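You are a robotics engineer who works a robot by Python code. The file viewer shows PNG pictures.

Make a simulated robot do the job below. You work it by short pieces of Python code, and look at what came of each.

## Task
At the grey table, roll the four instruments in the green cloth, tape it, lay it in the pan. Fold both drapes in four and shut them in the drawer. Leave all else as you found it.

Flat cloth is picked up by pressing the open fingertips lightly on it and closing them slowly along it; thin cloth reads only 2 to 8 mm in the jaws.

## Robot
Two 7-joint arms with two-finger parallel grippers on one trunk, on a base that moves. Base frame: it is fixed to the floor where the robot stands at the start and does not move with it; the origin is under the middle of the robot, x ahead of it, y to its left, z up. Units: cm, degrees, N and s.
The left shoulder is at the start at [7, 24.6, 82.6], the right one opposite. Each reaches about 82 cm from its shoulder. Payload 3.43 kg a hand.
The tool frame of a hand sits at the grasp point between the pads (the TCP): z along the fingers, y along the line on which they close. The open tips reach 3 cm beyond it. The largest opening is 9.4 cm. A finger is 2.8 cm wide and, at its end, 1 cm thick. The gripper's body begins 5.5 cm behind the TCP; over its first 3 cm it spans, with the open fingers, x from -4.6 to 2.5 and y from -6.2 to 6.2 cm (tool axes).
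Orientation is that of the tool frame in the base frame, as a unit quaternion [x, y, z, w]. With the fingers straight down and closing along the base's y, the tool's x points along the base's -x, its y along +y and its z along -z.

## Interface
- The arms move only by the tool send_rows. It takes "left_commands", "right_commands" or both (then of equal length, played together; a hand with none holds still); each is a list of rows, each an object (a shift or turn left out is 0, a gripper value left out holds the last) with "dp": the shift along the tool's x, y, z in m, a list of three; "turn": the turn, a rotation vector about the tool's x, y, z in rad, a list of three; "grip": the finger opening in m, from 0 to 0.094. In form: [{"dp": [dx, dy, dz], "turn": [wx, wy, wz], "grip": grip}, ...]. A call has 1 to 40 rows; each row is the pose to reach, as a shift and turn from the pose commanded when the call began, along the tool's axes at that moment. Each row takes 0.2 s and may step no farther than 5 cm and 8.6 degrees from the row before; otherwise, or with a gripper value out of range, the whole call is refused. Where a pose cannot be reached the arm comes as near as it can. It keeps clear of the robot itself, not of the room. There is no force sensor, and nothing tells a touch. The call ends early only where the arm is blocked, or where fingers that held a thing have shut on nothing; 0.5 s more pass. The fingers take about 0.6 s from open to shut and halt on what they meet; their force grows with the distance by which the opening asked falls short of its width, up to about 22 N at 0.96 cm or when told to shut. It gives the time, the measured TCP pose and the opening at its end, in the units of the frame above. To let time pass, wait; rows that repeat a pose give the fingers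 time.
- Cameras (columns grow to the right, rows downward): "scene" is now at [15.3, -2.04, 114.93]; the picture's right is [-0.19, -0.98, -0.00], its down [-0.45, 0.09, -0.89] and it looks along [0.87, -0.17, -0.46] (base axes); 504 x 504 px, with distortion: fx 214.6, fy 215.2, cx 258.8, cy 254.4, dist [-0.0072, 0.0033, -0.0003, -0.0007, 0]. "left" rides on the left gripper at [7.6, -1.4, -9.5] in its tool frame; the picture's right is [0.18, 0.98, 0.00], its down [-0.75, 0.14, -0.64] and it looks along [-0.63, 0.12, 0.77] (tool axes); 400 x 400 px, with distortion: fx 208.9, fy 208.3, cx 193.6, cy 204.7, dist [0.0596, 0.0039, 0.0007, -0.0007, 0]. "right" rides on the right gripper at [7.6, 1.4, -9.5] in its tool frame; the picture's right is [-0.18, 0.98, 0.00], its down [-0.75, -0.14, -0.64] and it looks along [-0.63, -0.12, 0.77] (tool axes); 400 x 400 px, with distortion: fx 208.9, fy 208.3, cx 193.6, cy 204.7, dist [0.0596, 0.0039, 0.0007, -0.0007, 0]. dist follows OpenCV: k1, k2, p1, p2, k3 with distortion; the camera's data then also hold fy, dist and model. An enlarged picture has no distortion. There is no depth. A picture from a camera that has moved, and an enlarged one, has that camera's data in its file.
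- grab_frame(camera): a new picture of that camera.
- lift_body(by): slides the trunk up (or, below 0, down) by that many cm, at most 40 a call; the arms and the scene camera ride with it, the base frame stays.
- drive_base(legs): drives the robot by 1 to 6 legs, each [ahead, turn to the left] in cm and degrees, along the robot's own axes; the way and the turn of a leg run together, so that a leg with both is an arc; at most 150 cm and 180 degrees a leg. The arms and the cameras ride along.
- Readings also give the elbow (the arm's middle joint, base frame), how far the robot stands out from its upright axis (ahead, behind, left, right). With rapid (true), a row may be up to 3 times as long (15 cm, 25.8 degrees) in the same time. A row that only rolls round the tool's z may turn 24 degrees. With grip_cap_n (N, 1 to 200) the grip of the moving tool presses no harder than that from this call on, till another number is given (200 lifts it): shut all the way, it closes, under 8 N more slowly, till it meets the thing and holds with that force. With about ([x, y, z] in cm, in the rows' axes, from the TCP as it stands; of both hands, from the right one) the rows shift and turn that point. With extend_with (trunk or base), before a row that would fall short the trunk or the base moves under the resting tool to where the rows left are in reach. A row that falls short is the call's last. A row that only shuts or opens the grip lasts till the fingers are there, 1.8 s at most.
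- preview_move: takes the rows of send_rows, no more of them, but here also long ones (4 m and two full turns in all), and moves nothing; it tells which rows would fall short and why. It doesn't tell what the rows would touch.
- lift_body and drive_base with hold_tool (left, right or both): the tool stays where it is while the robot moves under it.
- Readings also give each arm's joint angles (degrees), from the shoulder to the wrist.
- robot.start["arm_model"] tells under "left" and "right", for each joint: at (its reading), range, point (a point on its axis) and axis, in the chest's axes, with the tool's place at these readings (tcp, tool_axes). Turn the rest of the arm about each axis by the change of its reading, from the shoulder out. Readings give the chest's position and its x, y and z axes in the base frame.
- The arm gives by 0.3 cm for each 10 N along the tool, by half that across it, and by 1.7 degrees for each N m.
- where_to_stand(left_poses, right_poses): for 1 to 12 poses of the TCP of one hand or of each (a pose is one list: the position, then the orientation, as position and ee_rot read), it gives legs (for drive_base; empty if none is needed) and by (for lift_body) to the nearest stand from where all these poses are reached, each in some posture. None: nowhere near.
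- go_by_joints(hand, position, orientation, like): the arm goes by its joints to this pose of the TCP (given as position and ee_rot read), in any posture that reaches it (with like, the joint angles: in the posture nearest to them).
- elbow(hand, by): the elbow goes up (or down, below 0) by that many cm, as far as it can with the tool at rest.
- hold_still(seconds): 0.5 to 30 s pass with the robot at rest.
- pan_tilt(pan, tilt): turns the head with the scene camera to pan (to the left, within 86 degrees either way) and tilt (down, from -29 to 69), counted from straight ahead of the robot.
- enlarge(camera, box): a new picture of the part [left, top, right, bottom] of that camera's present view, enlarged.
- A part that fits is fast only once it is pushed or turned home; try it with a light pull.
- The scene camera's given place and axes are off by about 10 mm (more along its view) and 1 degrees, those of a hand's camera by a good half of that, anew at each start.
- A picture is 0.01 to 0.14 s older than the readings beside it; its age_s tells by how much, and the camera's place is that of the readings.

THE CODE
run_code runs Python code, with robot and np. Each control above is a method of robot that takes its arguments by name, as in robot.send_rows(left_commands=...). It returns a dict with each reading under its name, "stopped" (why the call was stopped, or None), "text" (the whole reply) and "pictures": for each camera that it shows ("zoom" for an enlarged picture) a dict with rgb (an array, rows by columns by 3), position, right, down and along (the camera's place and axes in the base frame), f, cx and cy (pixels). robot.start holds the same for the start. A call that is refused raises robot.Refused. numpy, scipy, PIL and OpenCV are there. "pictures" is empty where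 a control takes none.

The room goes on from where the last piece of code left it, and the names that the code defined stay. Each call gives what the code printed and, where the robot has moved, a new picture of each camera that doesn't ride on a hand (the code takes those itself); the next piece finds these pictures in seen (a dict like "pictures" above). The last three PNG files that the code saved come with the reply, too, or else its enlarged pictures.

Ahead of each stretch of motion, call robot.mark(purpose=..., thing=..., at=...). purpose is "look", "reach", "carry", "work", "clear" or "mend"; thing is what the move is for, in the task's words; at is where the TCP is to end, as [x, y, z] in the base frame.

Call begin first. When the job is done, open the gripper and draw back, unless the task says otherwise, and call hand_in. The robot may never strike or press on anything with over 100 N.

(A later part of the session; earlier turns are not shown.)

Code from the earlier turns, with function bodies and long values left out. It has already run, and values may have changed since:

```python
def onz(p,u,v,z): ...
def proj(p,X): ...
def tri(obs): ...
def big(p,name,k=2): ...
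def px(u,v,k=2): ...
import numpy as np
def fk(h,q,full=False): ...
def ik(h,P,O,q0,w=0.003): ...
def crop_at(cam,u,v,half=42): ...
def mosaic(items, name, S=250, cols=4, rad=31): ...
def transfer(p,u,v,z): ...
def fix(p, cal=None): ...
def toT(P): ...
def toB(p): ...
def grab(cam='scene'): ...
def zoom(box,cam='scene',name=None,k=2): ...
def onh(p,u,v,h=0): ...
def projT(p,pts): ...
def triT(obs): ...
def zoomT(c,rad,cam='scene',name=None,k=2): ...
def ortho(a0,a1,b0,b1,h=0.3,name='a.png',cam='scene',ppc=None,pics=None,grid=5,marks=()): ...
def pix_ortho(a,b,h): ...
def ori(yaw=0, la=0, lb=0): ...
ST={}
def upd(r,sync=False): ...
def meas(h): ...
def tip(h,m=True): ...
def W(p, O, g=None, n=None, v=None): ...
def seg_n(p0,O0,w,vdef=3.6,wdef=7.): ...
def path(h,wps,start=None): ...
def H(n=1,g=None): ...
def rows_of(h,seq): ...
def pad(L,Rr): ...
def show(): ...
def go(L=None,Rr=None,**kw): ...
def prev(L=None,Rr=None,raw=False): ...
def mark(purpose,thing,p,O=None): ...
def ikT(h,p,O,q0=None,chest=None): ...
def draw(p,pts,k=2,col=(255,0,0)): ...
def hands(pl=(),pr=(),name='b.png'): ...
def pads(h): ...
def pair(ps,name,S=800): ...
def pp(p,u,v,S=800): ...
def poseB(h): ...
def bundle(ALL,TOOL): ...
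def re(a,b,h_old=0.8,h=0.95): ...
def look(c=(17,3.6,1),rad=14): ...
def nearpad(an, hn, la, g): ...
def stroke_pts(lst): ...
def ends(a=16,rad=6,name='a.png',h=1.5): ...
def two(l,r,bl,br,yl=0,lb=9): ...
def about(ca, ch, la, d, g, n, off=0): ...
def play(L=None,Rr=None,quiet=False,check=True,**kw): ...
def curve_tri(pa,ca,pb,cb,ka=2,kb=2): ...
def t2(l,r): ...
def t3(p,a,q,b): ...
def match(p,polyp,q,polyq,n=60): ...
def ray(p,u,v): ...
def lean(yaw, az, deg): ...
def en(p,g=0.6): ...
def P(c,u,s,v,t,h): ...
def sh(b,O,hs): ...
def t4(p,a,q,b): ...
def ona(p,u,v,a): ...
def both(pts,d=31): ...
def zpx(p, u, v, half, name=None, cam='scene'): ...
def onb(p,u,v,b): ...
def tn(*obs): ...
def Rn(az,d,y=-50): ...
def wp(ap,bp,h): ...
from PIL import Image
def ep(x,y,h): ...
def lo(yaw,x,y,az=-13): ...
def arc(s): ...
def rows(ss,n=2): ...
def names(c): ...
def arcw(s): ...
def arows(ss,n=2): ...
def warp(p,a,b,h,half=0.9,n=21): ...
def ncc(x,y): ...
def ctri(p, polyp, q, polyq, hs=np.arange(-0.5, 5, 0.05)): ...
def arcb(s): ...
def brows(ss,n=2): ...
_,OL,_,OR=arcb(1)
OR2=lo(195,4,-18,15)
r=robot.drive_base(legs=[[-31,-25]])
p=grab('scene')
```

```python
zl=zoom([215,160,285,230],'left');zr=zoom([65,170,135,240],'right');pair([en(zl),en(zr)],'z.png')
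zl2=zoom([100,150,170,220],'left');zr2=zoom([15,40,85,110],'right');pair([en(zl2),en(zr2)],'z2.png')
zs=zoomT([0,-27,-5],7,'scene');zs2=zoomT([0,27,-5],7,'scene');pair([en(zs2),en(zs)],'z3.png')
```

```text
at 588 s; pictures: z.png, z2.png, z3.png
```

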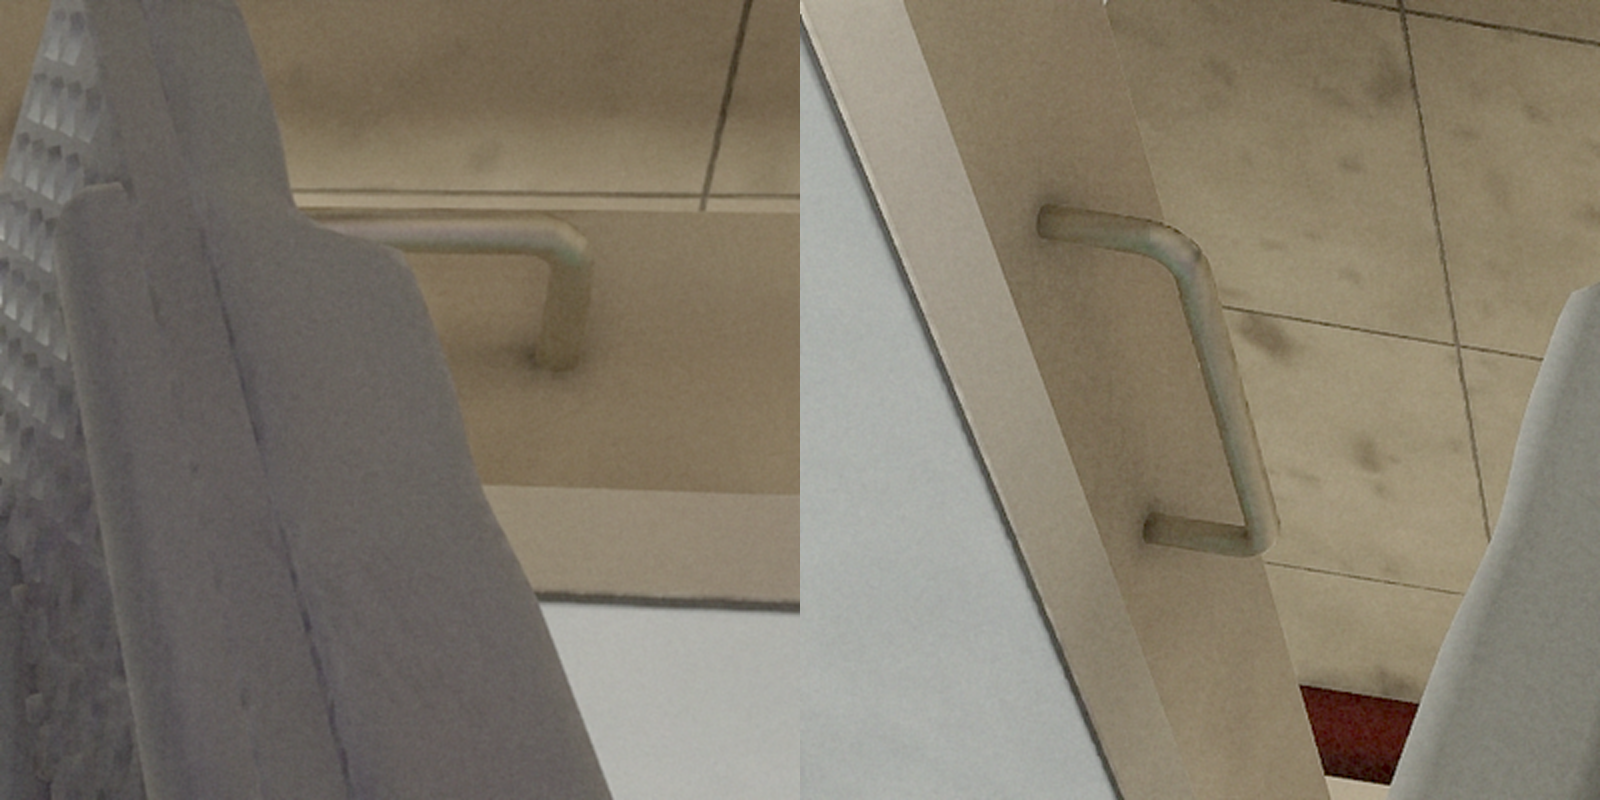

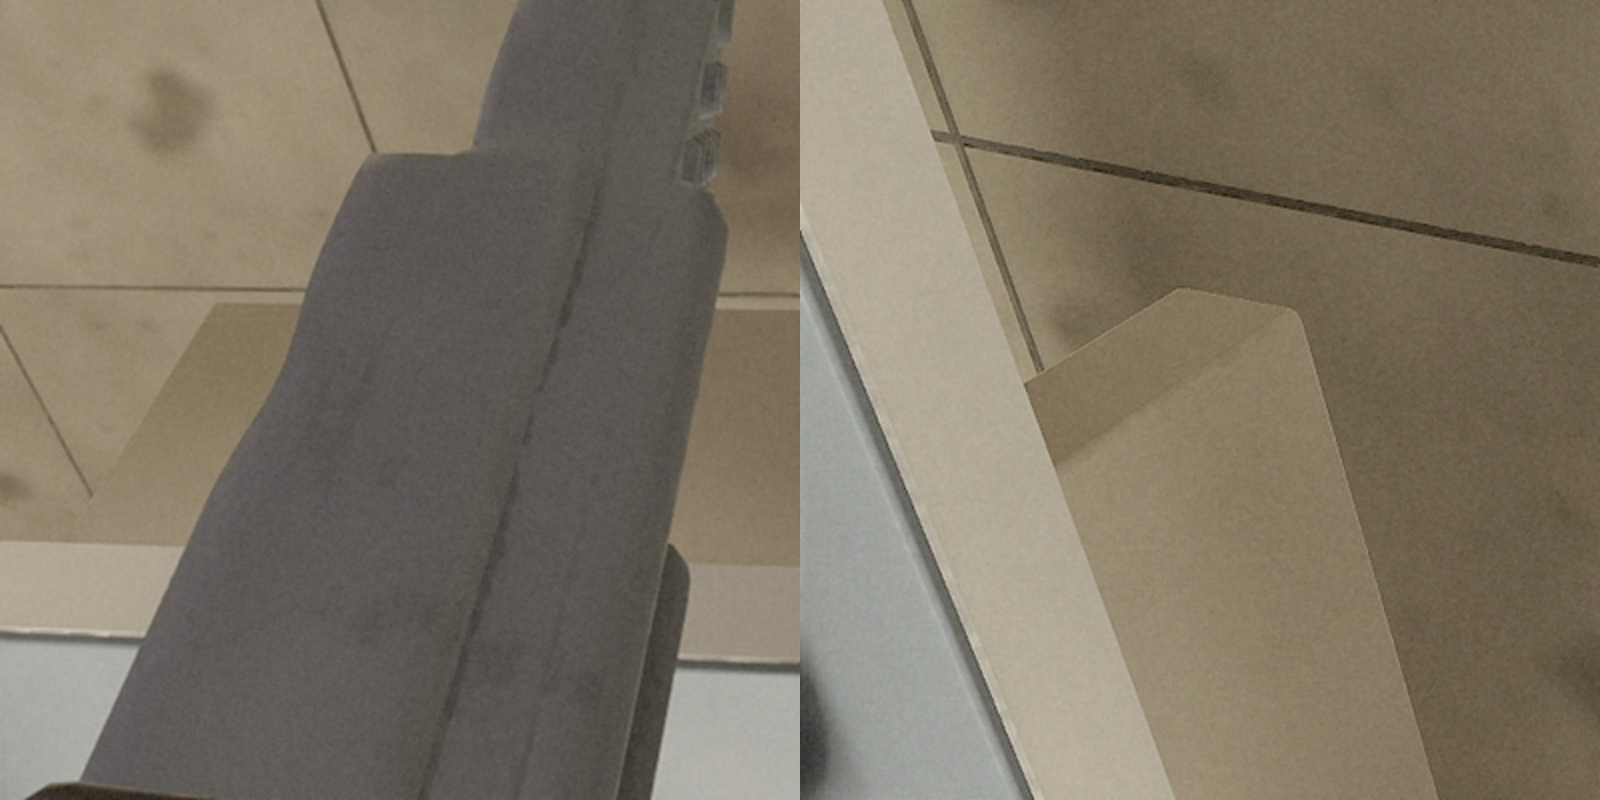

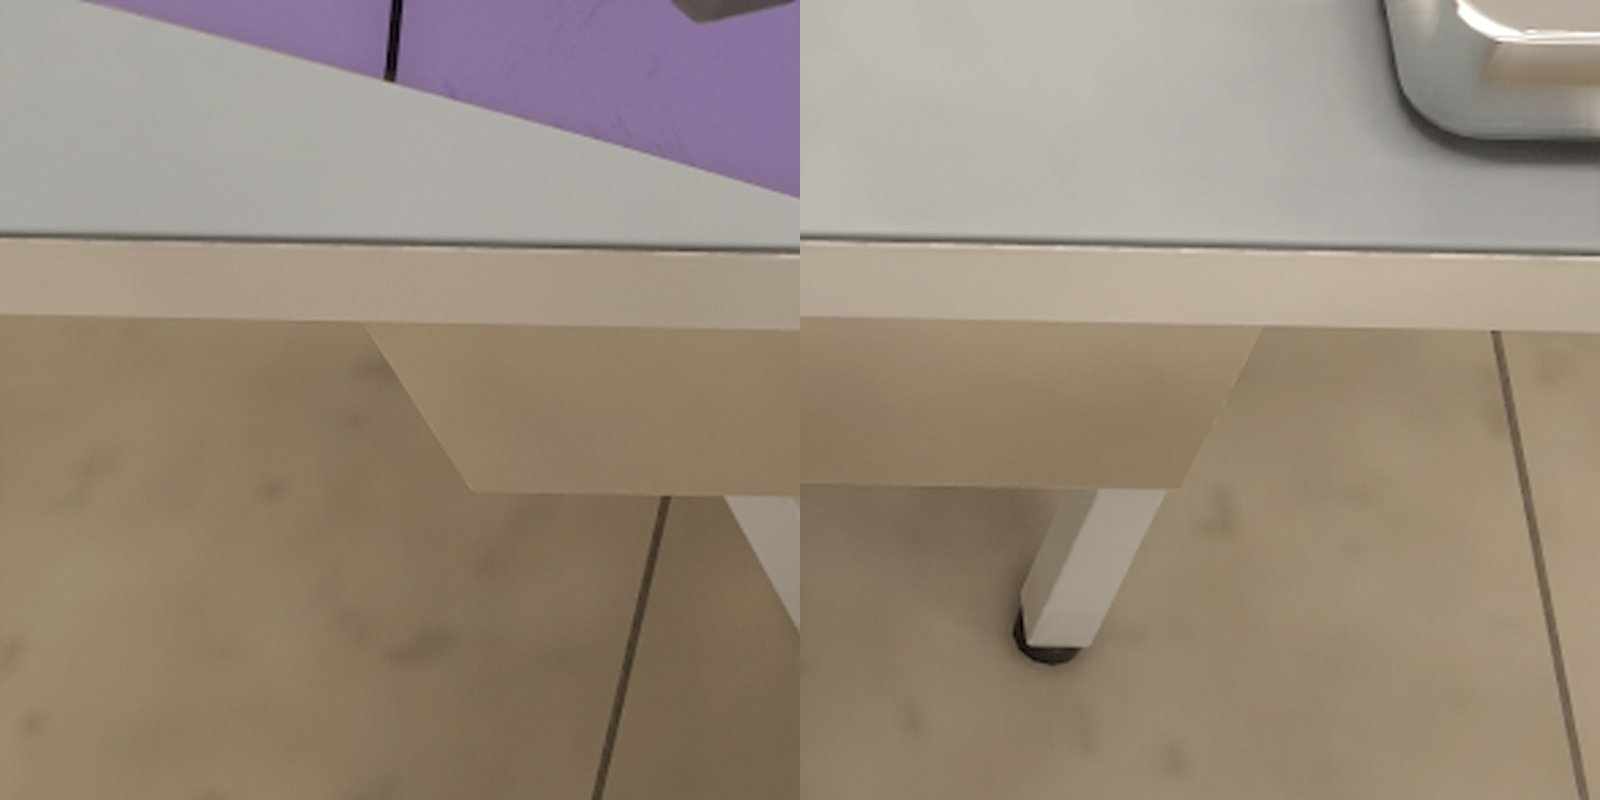

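```python
print('left post base',t4(zl,(558,358),zr,(350,528)))
print('left bend',t4(zl,(568,240),zr,(461,543)))
print('corner',t4(zl2,(215,304),zr2,(497,310)),t4(zs,(382,488),zr2,(497,310)),t4(zs,(382,488),zl2,(215,304)))
print('table edge',onh(zl,*pp(zl,700,600),0).round(2),onh(zr,*pp(zr,150,380),0).round(2),onh(zs,*pp(zs,400,247),0).round(2))
print('top lower edge',ona(zl,*pp(zl,700,492),0).round(2),ona(zs,*pp(zs,400,325),0).round(2))
for u in [(245,221),(390,245),(425,380)]: print(u,[onh(zr,*pp(zr,*u),h).round(2) for h in (-7,-8)])
print([onh(zs2,*pp(zs2,473,490),h).round(2) for h in (-12,-13)])
```

```text
left post base (array([ 4.24,  5.65, -9.94]), [0.07, 0.07])
left bend (array([ 1.4 ,  5.45, -9.91]), [0.04, 0.04])
corner (array([  4.37, -29.8 , -14.22]), [0.15, 0.15]) (array([  4.31, -29.77, -14.42]), [0.0, 0.0]) (array([  4.05, -29.52, -13.79]), [0.13, 0.13])
table edge [-0.06  6.43 -0.  ] [ -0.1  -12.52  -0.  ] [ -0.09 -25.72  -0.  ]
top lower edge [ 0.    6.67 -2.27] [  0.   -26.37  -2.39]
(245, 221) [array([ 2.16, -8.81, -7.  ]), array([ 2.85, -7.65, -8.  ])]
(390, 245) [array([-0.69, -8.81, -7.  ]), array([-0.09, -7.65, -8.  ])]
(425, 380) [array([-0.65, -4.69, -7.  ]), array([-0.04, -3.4 , -8.  ])]
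[array([  2.63,  28.84, -12.  ]), array([  3.26,  29.33, -13.  ])]
at 588 s; pictures: none, as the robot has not moved
```

```python
OH=lean(-90,180,63);OW=lean(90,180,42)
Lw=[W([-15,0,5],lean(-55,175,35),g=3.6,n=7),W([-5,0.3,-6.6],OH,n=7)]
Rw=[W([-5,-16,12],lean(98,190,25),g=3.0,n=7),W([8.5,-2.8,7.5],OW,n=7)]
mark('reach','white drape',[14,-2.8,2.5],OW)
try: go(Lw,Rw)
except Exception as e: print('EXC',e)
pl,pr=hands(name='b.png');zs=zoomT([15,-2,2],8,'scene','z1.png')
```

```text
L tip [-5.06  0.25 -6.53] err [-0.06 -0.05  0.07] rot 0.3 grip 3.61 q [97.4, -10.1, 27.1, 109.3, -127.3, -98.3, 98.4] el [-18.  14.  33.]
R tip [ 8.46 -2.83  7.62] err [-0.04 -0.03  0.12] rot 0.3 grip 2.97 q [84.0, 15.0, 83.3, 89.3, -112.3, -87.9, 20.5] el [-18. -34.  29.]
t 591.7 chest [-53.19  -4.83  32.41]
at 592 s; pictures: scene, b.png, z1.png
```

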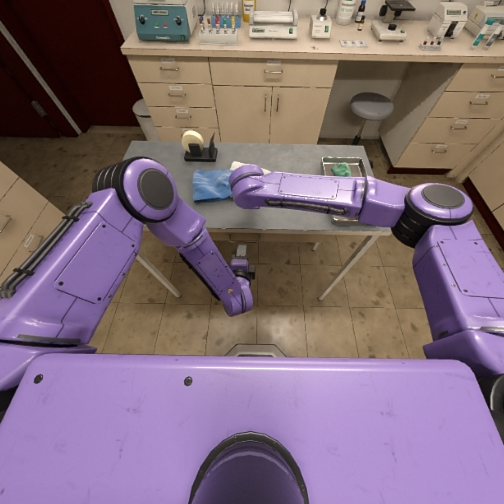

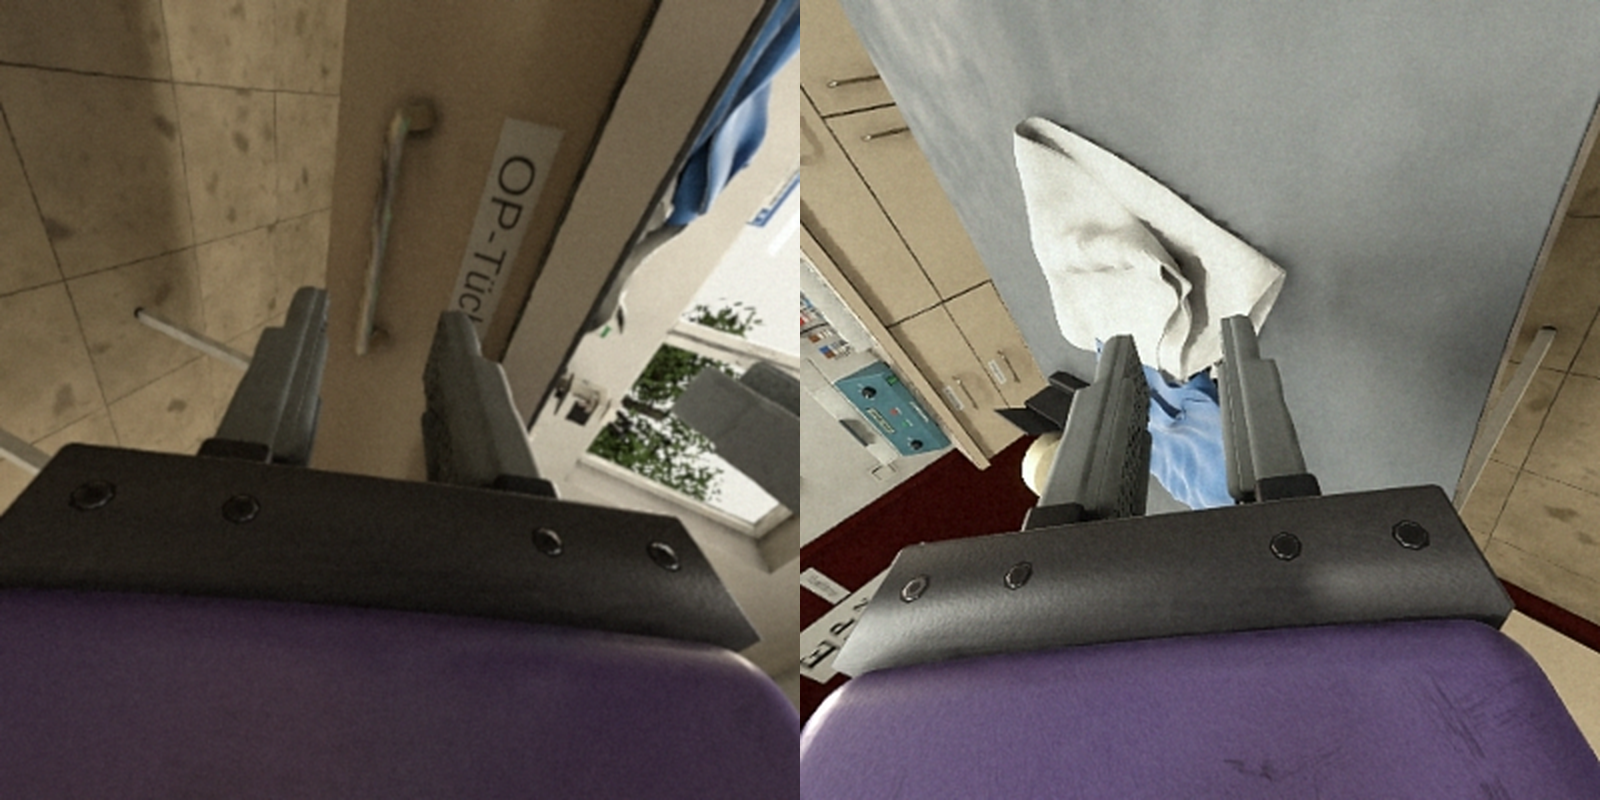

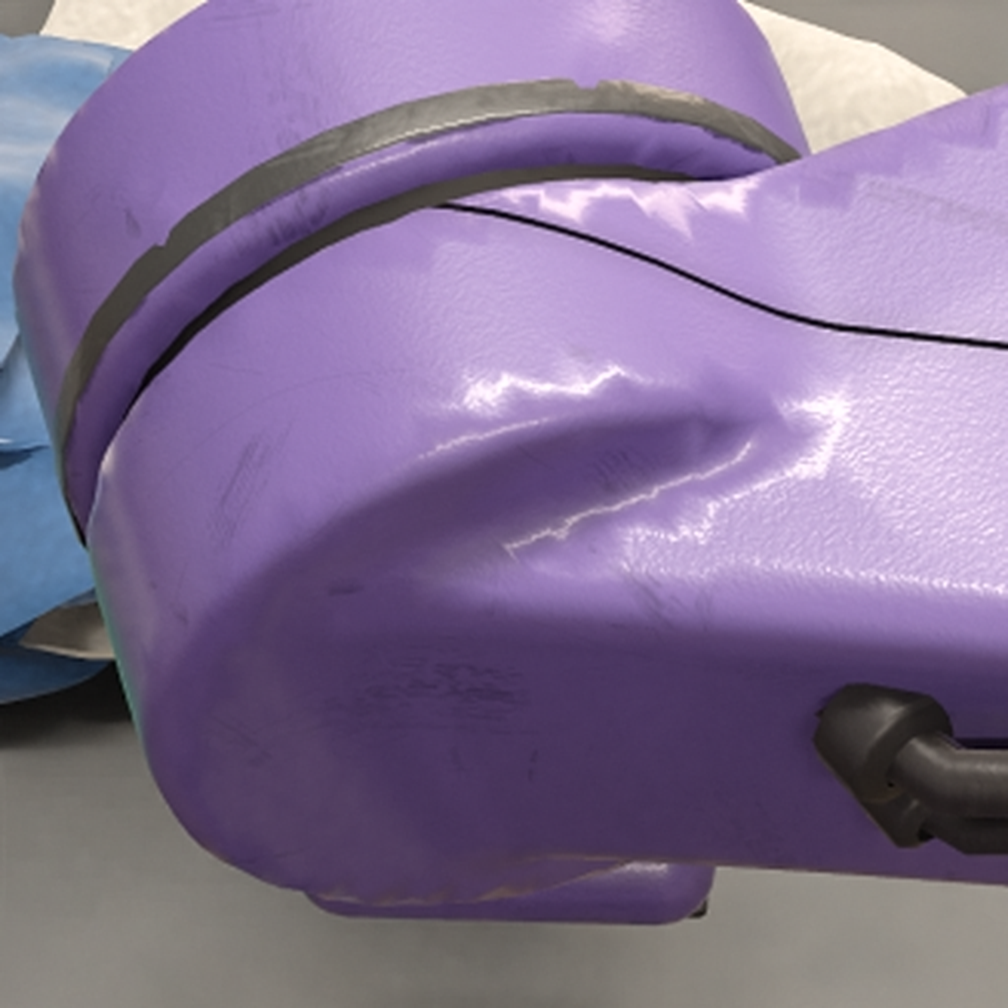

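```python
zr=zoom([150,105,250,205],'right');zl=zoom([120,35,280,195],'left');pair([zr,en(zl)],'z.png')
C=np.array([-11.6,6.4,57.8])
for nm,X,u in [('top fold end',[14.65,-4.25,1.2],(1163-800,262)),('near fold',[8.4,-2.7,1.2],(1286-800,270)),('3rd edge bulge',[13.6,-2.4,1.2],(1193-800,288))]:
    X=np.array(X);best=min(((np.linalg.norm((onh(pr,u[0]/2,u[1]/2,h)-(C+(X-C)*(h-C[2])/(X[2]-C[2])))),h) for h in np.arange(-1,6,.05)))
    print(nm,onh(pr,u[0]/2,u[1]/2,best[1]).round(2),round(best[0],2))
print('bar',[ona(pl,u/2,v/2,1.4).round(2) for u,v in [(397,130),(381,235),(363,345)]],'post base',ona(pl,422/2,118/2,4.25).round(2),'label top',ona(pl,563/2,128/2,4.25).round(2),'front top',ona(pl,640/2,20/2,4.25).round(2),ona(pl,640/2,20/2,0).round(2))
```

```text
top fold end [13.82 -3.87  2.9 ] 0.07
near fold [ 8.76 -2.88  0.1 ] 0.03
3rd edge bulge [13.15 -2.16  1.9 ] 0.19
bar [array([  1.4 ,   5.19, -10.13]), array([  1.4 ,   1.15, -10.06]), array([  1.4 ,  -4.87, -10.01])] post base [  4.25   5.52 -10.31] label top [ 4.25  6.4  -4.31] front top [ 4.25  9.5  -3.26] [ 0.    9.11 -2.95]
at 592 s; pictures: z.png
```

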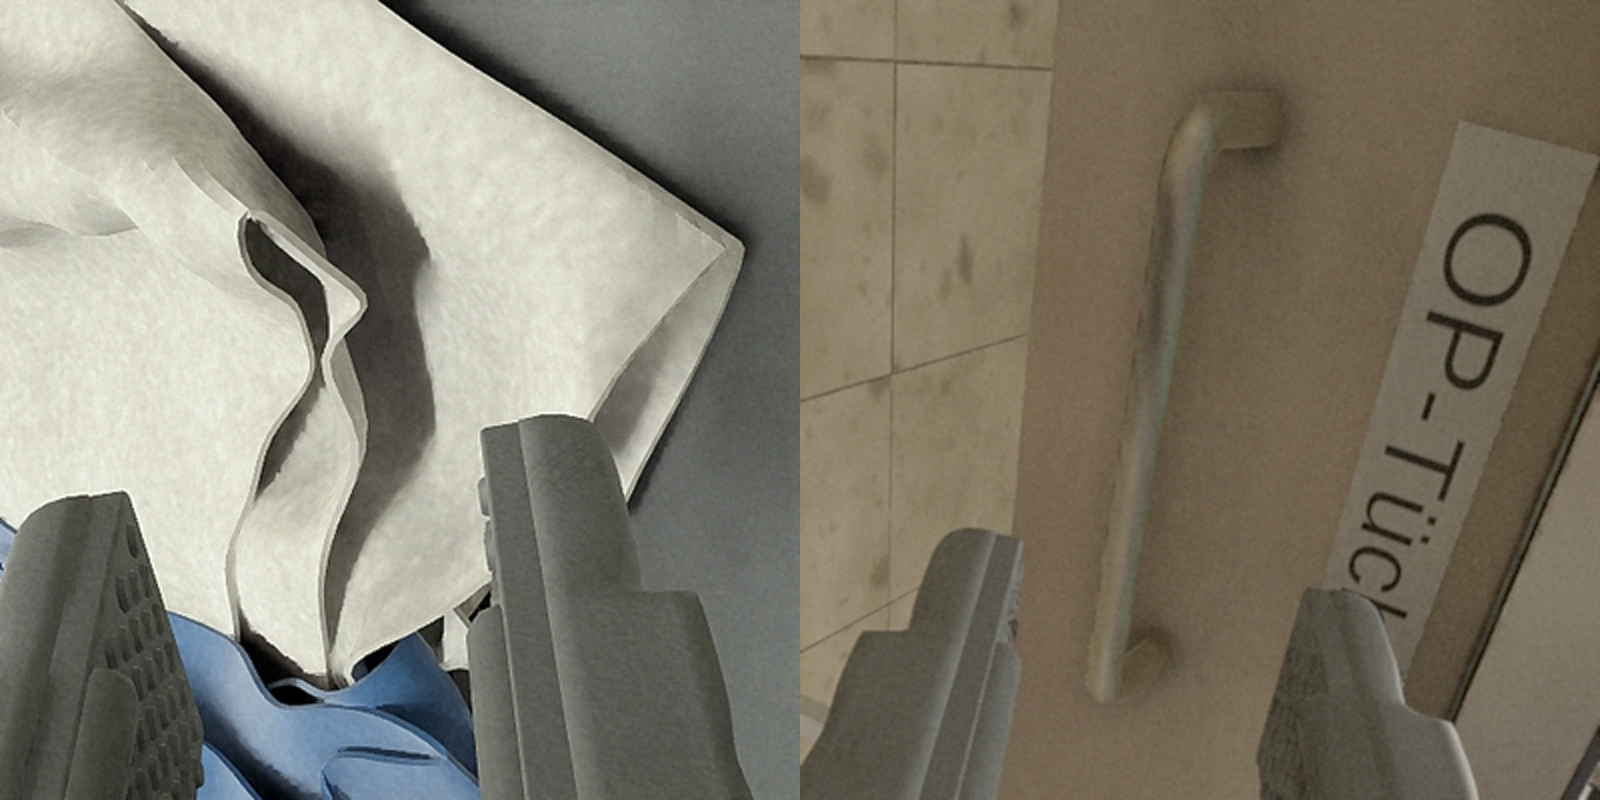

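```python
OW=lean(88,178,55);pw=np.array([15.4,-2.0,2.65])
try:
    go(None,[W([11.3,-2.0,3.9],OW,g=2.7,n=4),W([13.2,-2.0,2.75],OW,n=2),W(pw,OW,n=2),W(pw+[0,0,-0.1],OW,g=0,n=1),H(1)])
    zr=zoom([140,100,240,200],'right')
    if ST['right_gripper_width']>0.15:
        mark('mend','white drape',[10.8,-1.2,2.4],OW)
        go(None,[W(pw+[-1,0,0.8],OW,n=2),W([12,-1.5,3.2],OW,n=3),W([10.8,-1.3,2.5],OW,n=2)])
except Exception as e: print('EXC',e)
pr=grab('right');pair([en(zr),pr],'z.png')
```

```text
L tip [-5.02  0.28 -6.54] err [-0.02 -0.02  0.06] rot 0.2 grip 3.61 q [97.6, -10.0, 27.2, 109.5, -127.2, -98.3, 98.4] el [-18.  14.  33.]
R tip [15.46 -2.1   2.64] err [ 0.06 -0.1   0.09] rot 0.2 grip 0.29 q [79.1, 5.4, 75.2, 70.0, -133.9, -74.2, 25.7] el [-18. -29.  26.]
t 594.3 chest [-53.14  -4.81  32.34]
L tip [-5.02  0.29 -6.54] err [-0.02 -0.01  0.06] rot 0.2 grip 3.61 q [97.6, -10.0, 27.2, 109.5, -127.2, -98.3, 98.4] el [-18.  14.  33.]
R tip [10.88 -1.34  2.61] err [ 0.08 -0.04  0.11] rot 0.2 grip 0.29 q [78.4, 8.1, 75.4, 80.8, -133.3, -83.7, 33.1] el [-18. -31.  26.]
t 596.1 chest [-53.15  -4.8   32.36]
at 596 s; pictures: scene, z.png
```

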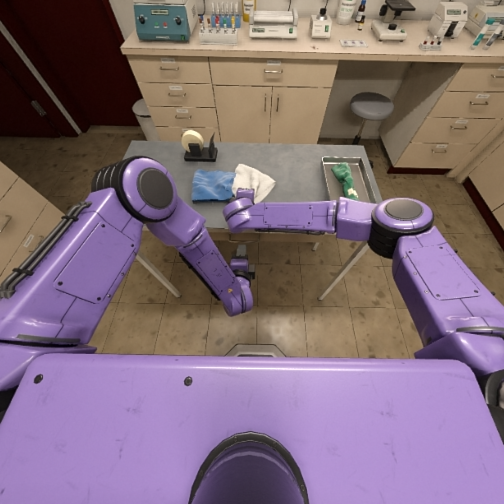

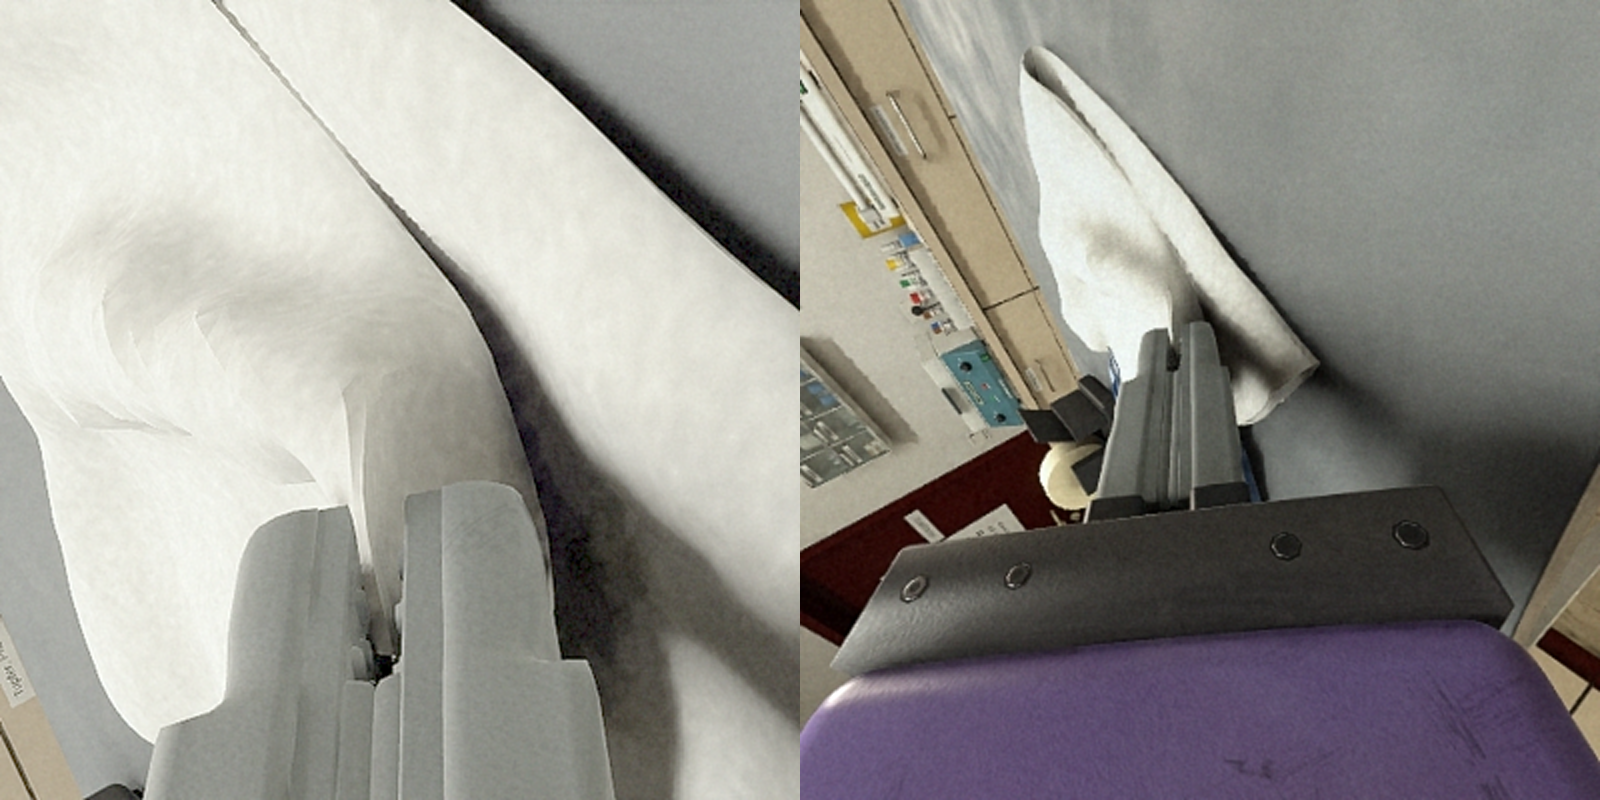

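```python
print('near fold',onh(pr,518/2,366/2,0.3).round(2),'far right',onh(pr,232/2,50/2,1).round(2),'edge',onh(pr,450/2,424/2,0.3).round(2))
zs=zoomT([19,4,1],17,'scene','z1.png')
```

```text
near fold [ 6.51 -1.39  0.3 ] far right [ 19.73 -10.99   1.  ] edge [10.7  3.5  0.3]
at 596 s; pictures: z1.png
```

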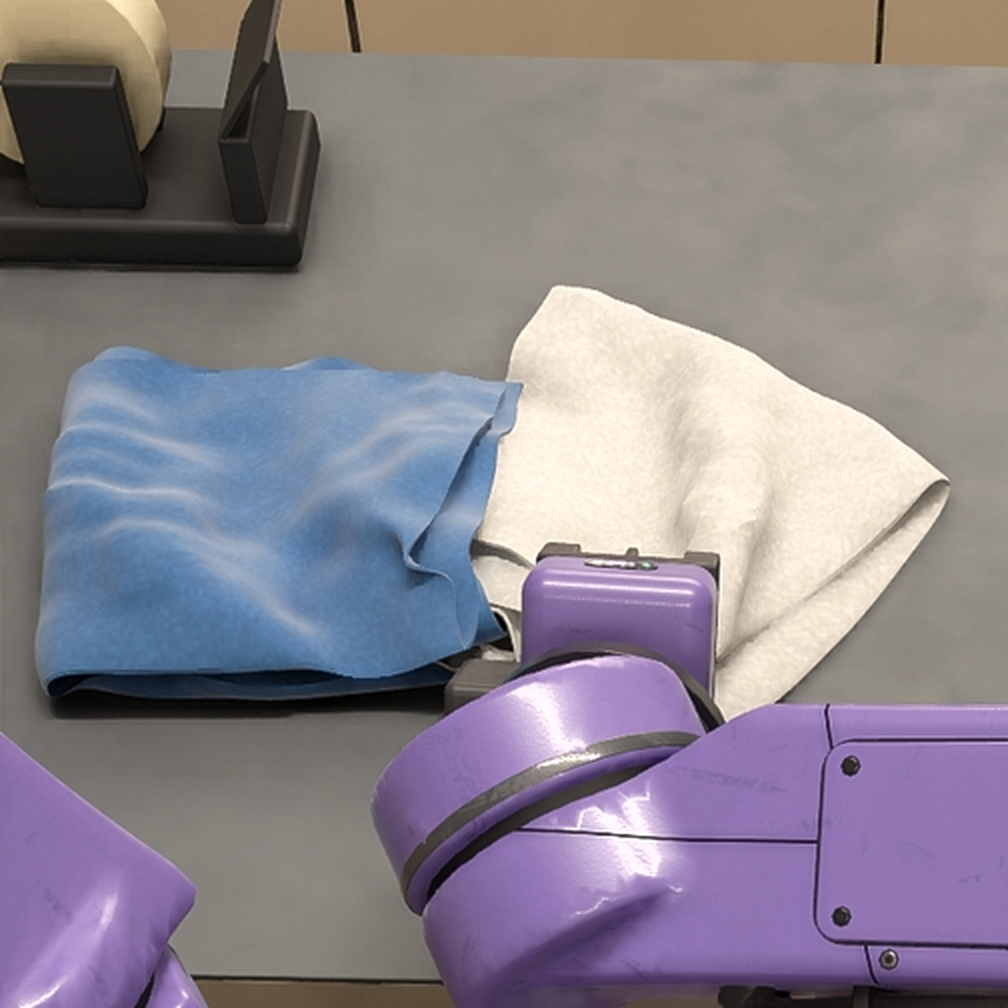

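```python
try:
    go(None,[W([11.2,-1.5,5.2],OW,n=2),W([8.3,0.1,5.2],lean(80,170,55),n=3)])
except Exception as e: print('EXC',e)
pr=grab('right');pair([pr],'z.png');zs=zoomT([19,4,1],17,'scene','z1.png')
```

```text
L tip [-5.02  0.28 -6.54] err [-0.02 -0.02  0.06] rot 0.2 grip 3.61 q [97.4, -10.1, 27.1, 109.3, -127.3, -98.3, 98.4] el [-18.  14.  33.]
R tip [8.26 0.06 5.33] err [-0.04 -0.04  0.13] rot 0.5 grip 0.29 q [77.4, 2.7, 80.0, 80.5, -124.7, -102.0, 45.8] el [-18. -28.  26.]
t 597.6 chest [-53.13  -4.82  32.46]
at 598 s; pictures: scene, z.png, z1.png
```

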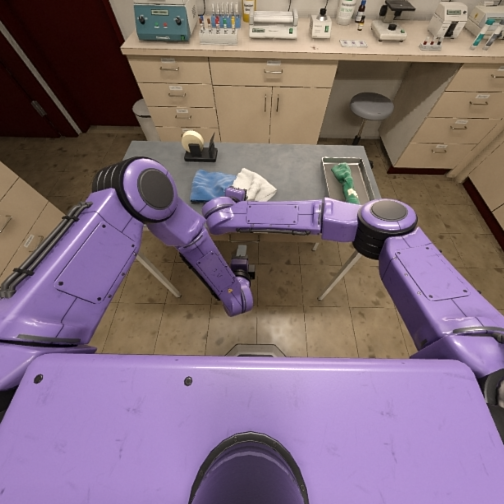

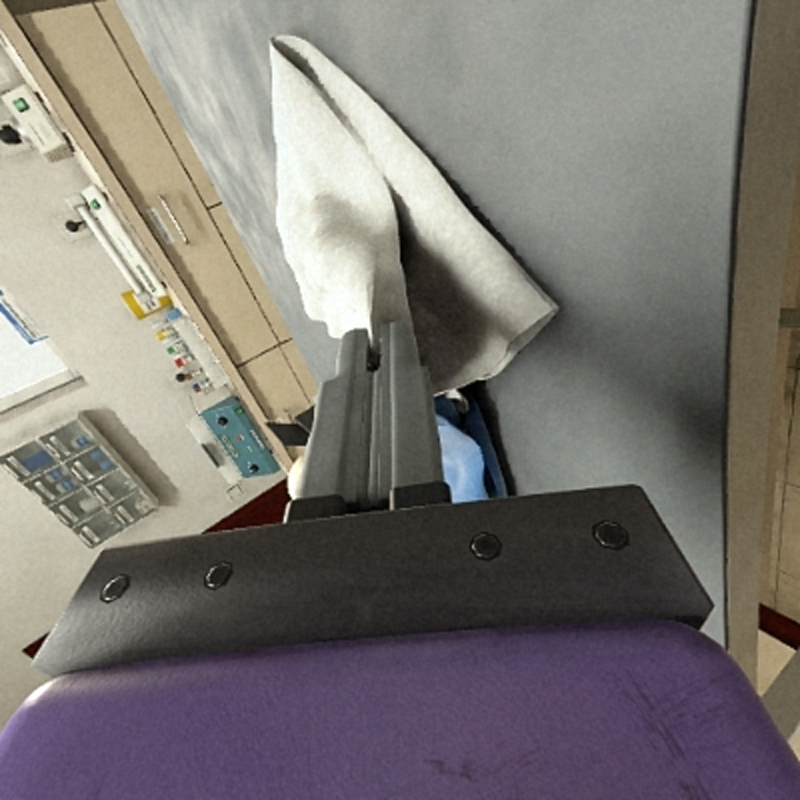

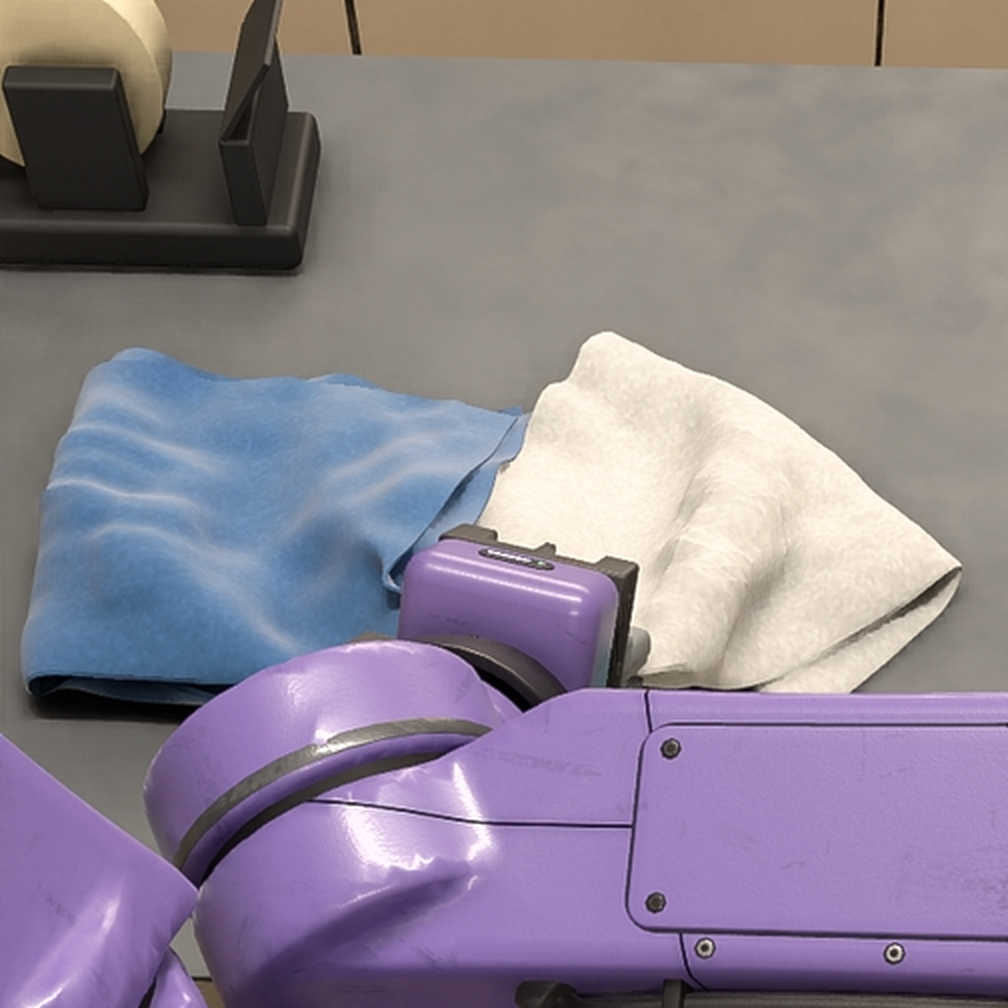

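```python
show()
s=grab('scene')
import inspect
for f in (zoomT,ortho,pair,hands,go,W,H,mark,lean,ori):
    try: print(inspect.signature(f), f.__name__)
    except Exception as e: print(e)
z=zoomT((16,3,1),24,'scene','a.png')
pl,pr=hands(name='b.png')
```

```text
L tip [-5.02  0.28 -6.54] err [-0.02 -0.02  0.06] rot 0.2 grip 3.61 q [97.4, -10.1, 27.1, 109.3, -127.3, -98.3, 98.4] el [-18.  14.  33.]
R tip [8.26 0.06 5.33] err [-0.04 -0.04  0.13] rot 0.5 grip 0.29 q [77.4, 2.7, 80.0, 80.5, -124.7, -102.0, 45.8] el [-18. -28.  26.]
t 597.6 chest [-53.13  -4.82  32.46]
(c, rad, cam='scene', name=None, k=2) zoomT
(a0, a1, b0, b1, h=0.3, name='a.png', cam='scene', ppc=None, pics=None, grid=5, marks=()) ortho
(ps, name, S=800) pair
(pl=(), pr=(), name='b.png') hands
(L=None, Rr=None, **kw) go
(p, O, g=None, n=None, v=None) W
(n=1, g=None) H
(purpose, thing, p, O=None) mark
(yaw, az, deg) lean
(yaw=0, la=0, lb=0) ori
at 598 s; pictures: a.png, b.png
```

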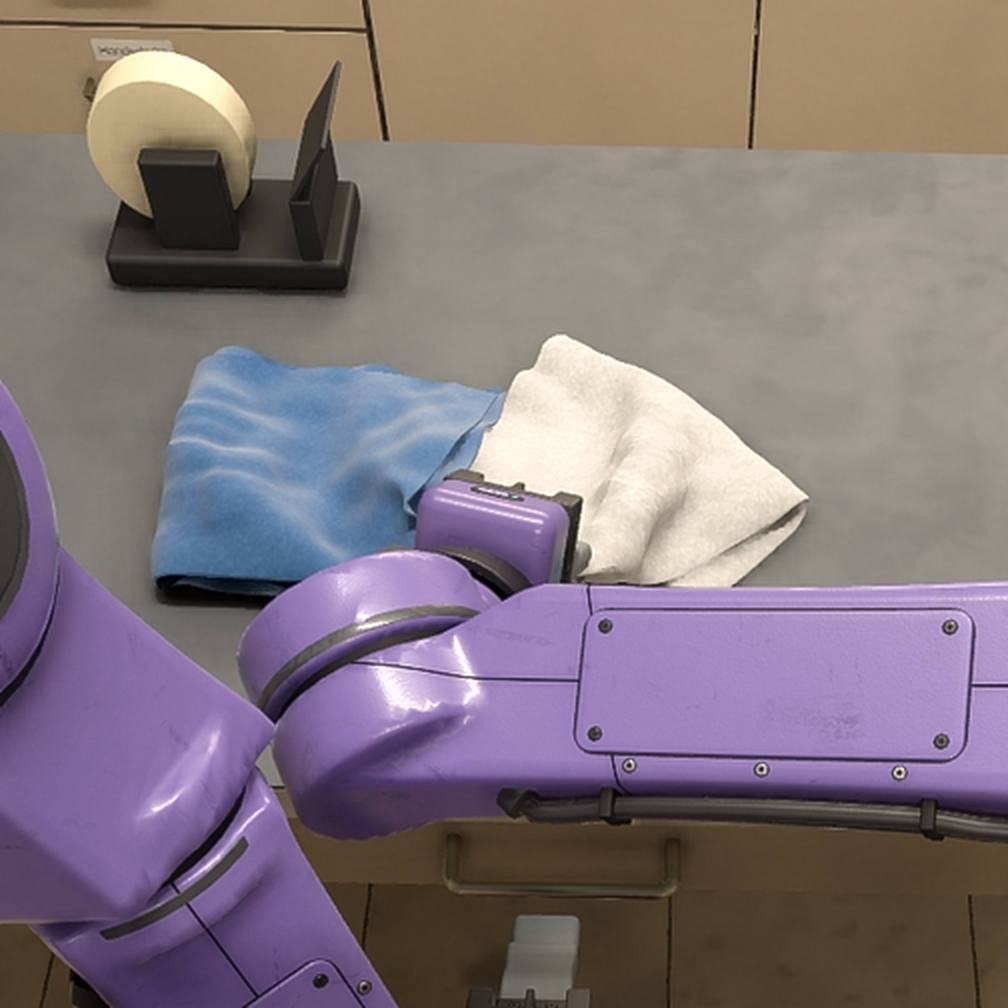

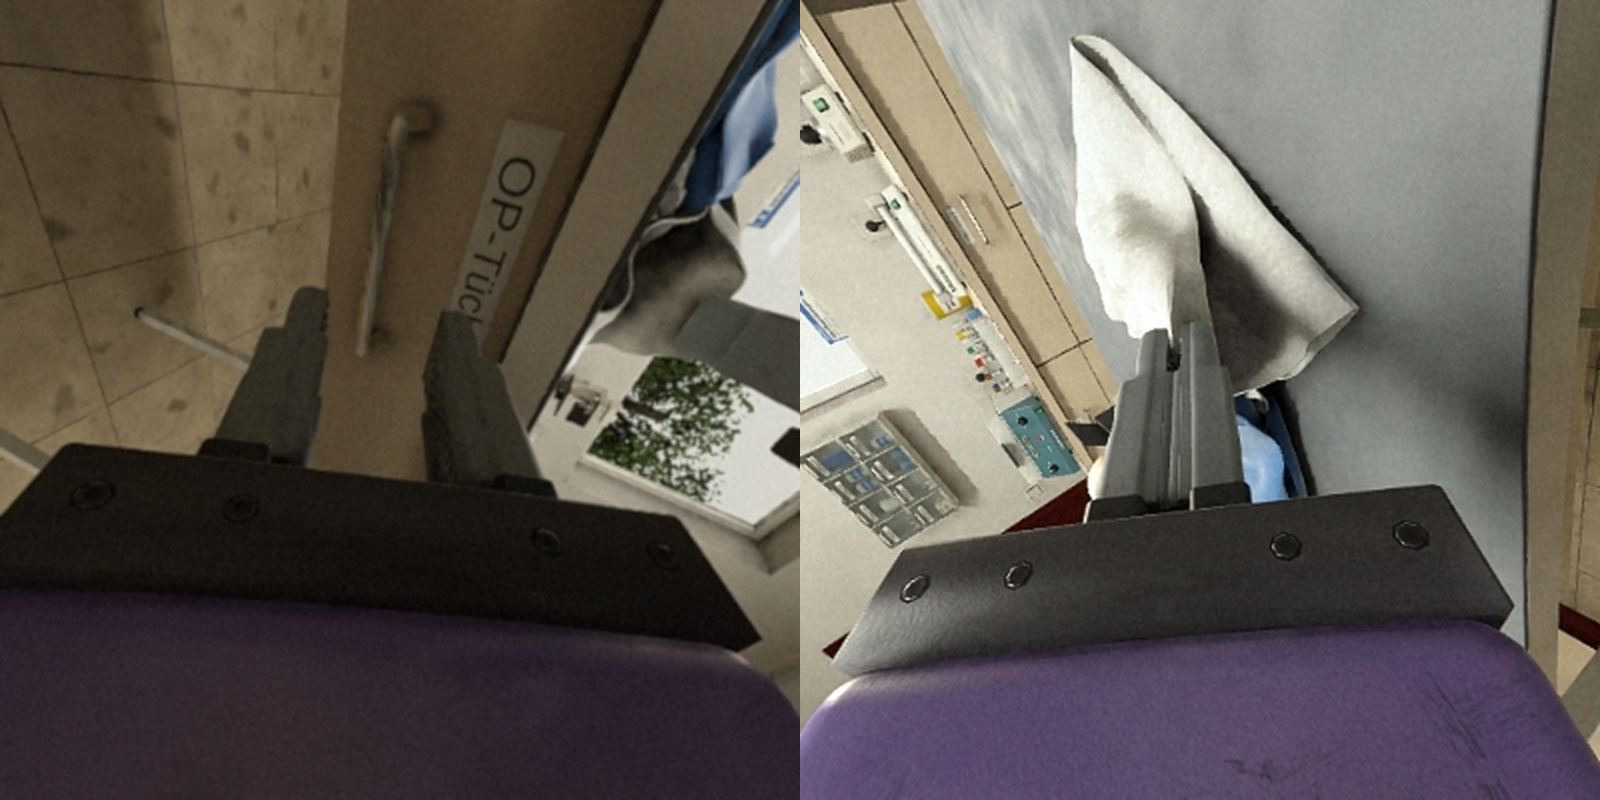

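```python
for uv in [(1075,40),(1358,312),(1280,382),(1215,175),(1300,360)]:
    print(uv,np.round(onh(pr,(uv[0]-800)/2,uv[1]/2,0.4),1))
e=robot.enlarge(camera='right',box=[110,0,310,220])
from PIL import Image
Image.fromarray(e['pictures']['zoom']['rgb']).resize((1000,1100)).save('c.png')
o=ortho(-2,32,-18,24,0.4,'a.png')
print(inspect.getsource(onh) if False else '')
```

```text
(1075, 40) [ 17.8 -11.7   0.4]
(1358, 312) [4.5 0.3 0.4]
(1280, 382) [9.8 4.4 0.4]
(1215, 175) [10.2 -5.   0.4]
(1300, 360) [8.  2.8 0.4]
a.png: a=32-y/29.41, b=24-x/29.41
at 598 s; pictures: c.png, a.png
```

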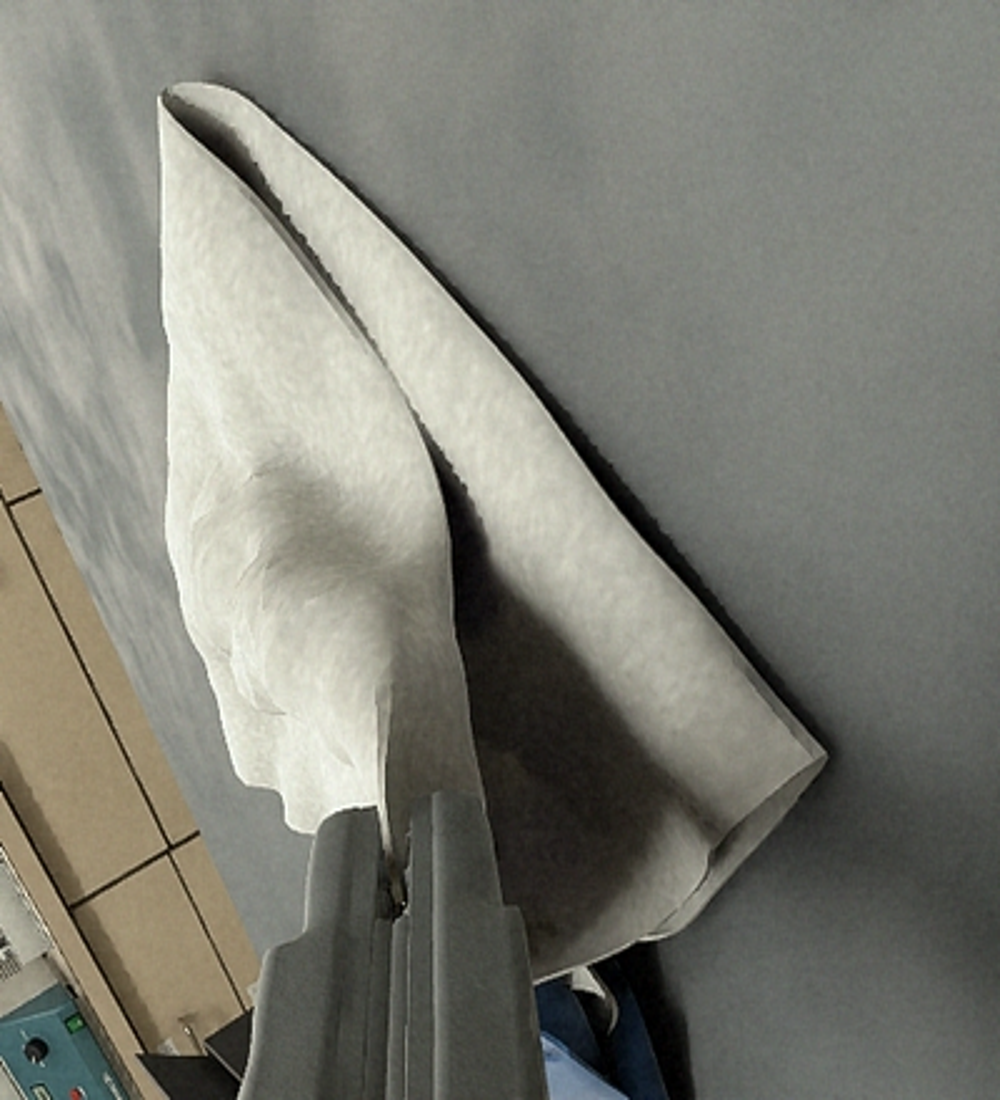

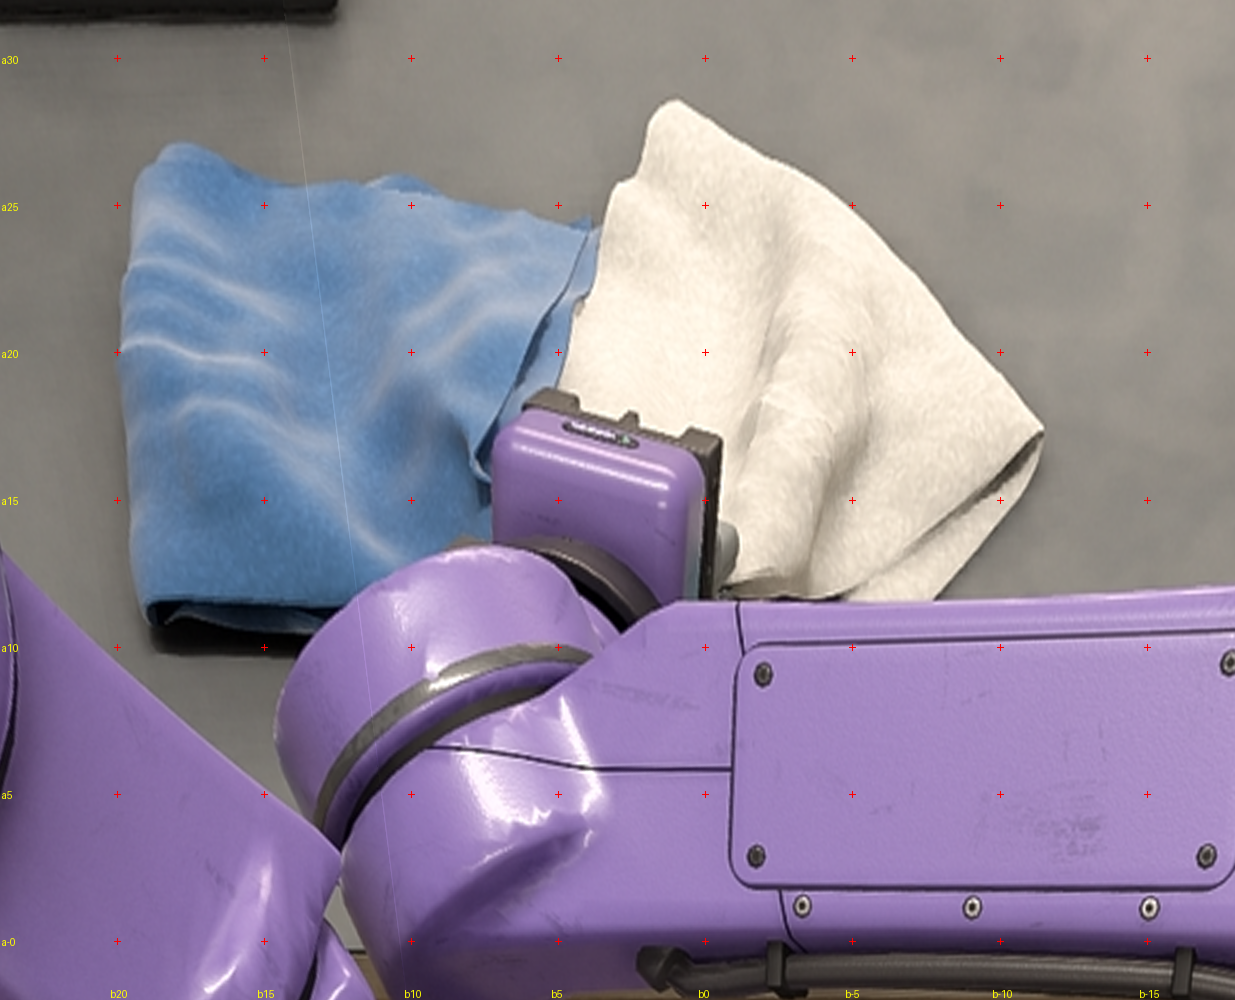

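```python
O1=lean(80,170,58)
Rr=[W((7.4,-0.1,3.4),O1,n=3),W((6.9,-0.2,2.1),O1,n=3)]
print(prev(None,Rr)['text'][:300])
mark('work','white drape',(6.9,-0.2,2.1),O1)
try:
    go(None,Rr)
except Exception as ex: print('EX',ex)
e=robot.enlarge(camera='right',box=[110,0,310,220])
Image.fromarray(e['pictures']['zoom']['rgb']).resize((1000,1100)).save('c.png')
o=ortho(-2,32,-18,24,0.4,'a.png')
```

```text
6 rows: every row is in reach
every row is in reach
L tip [-5.02  0.28 -6.54] err [-0.02 -0.02  0.06] rot 0.2 grip 3.61 q [97.6, -10.0, 27.2, 109.5, -127.2, -98.3, 98.4] el [-18.  14.  33.]
R tip [ 6.92 -0.23  2.18] err [ 0.02 -0.03  0.08] rot 0.2 grip 0.29 q [74.2, 2.4, 76.6, 80.9, -129.8, -102.9, 51.6] el [-18. -28.  24.]
t 599.3 chest [-53.13  -4.82  32.34]
a.png: a=32-y/29.41, b=24-x/29.41
at 599 s; pictures: scene, c.png, a.png
```

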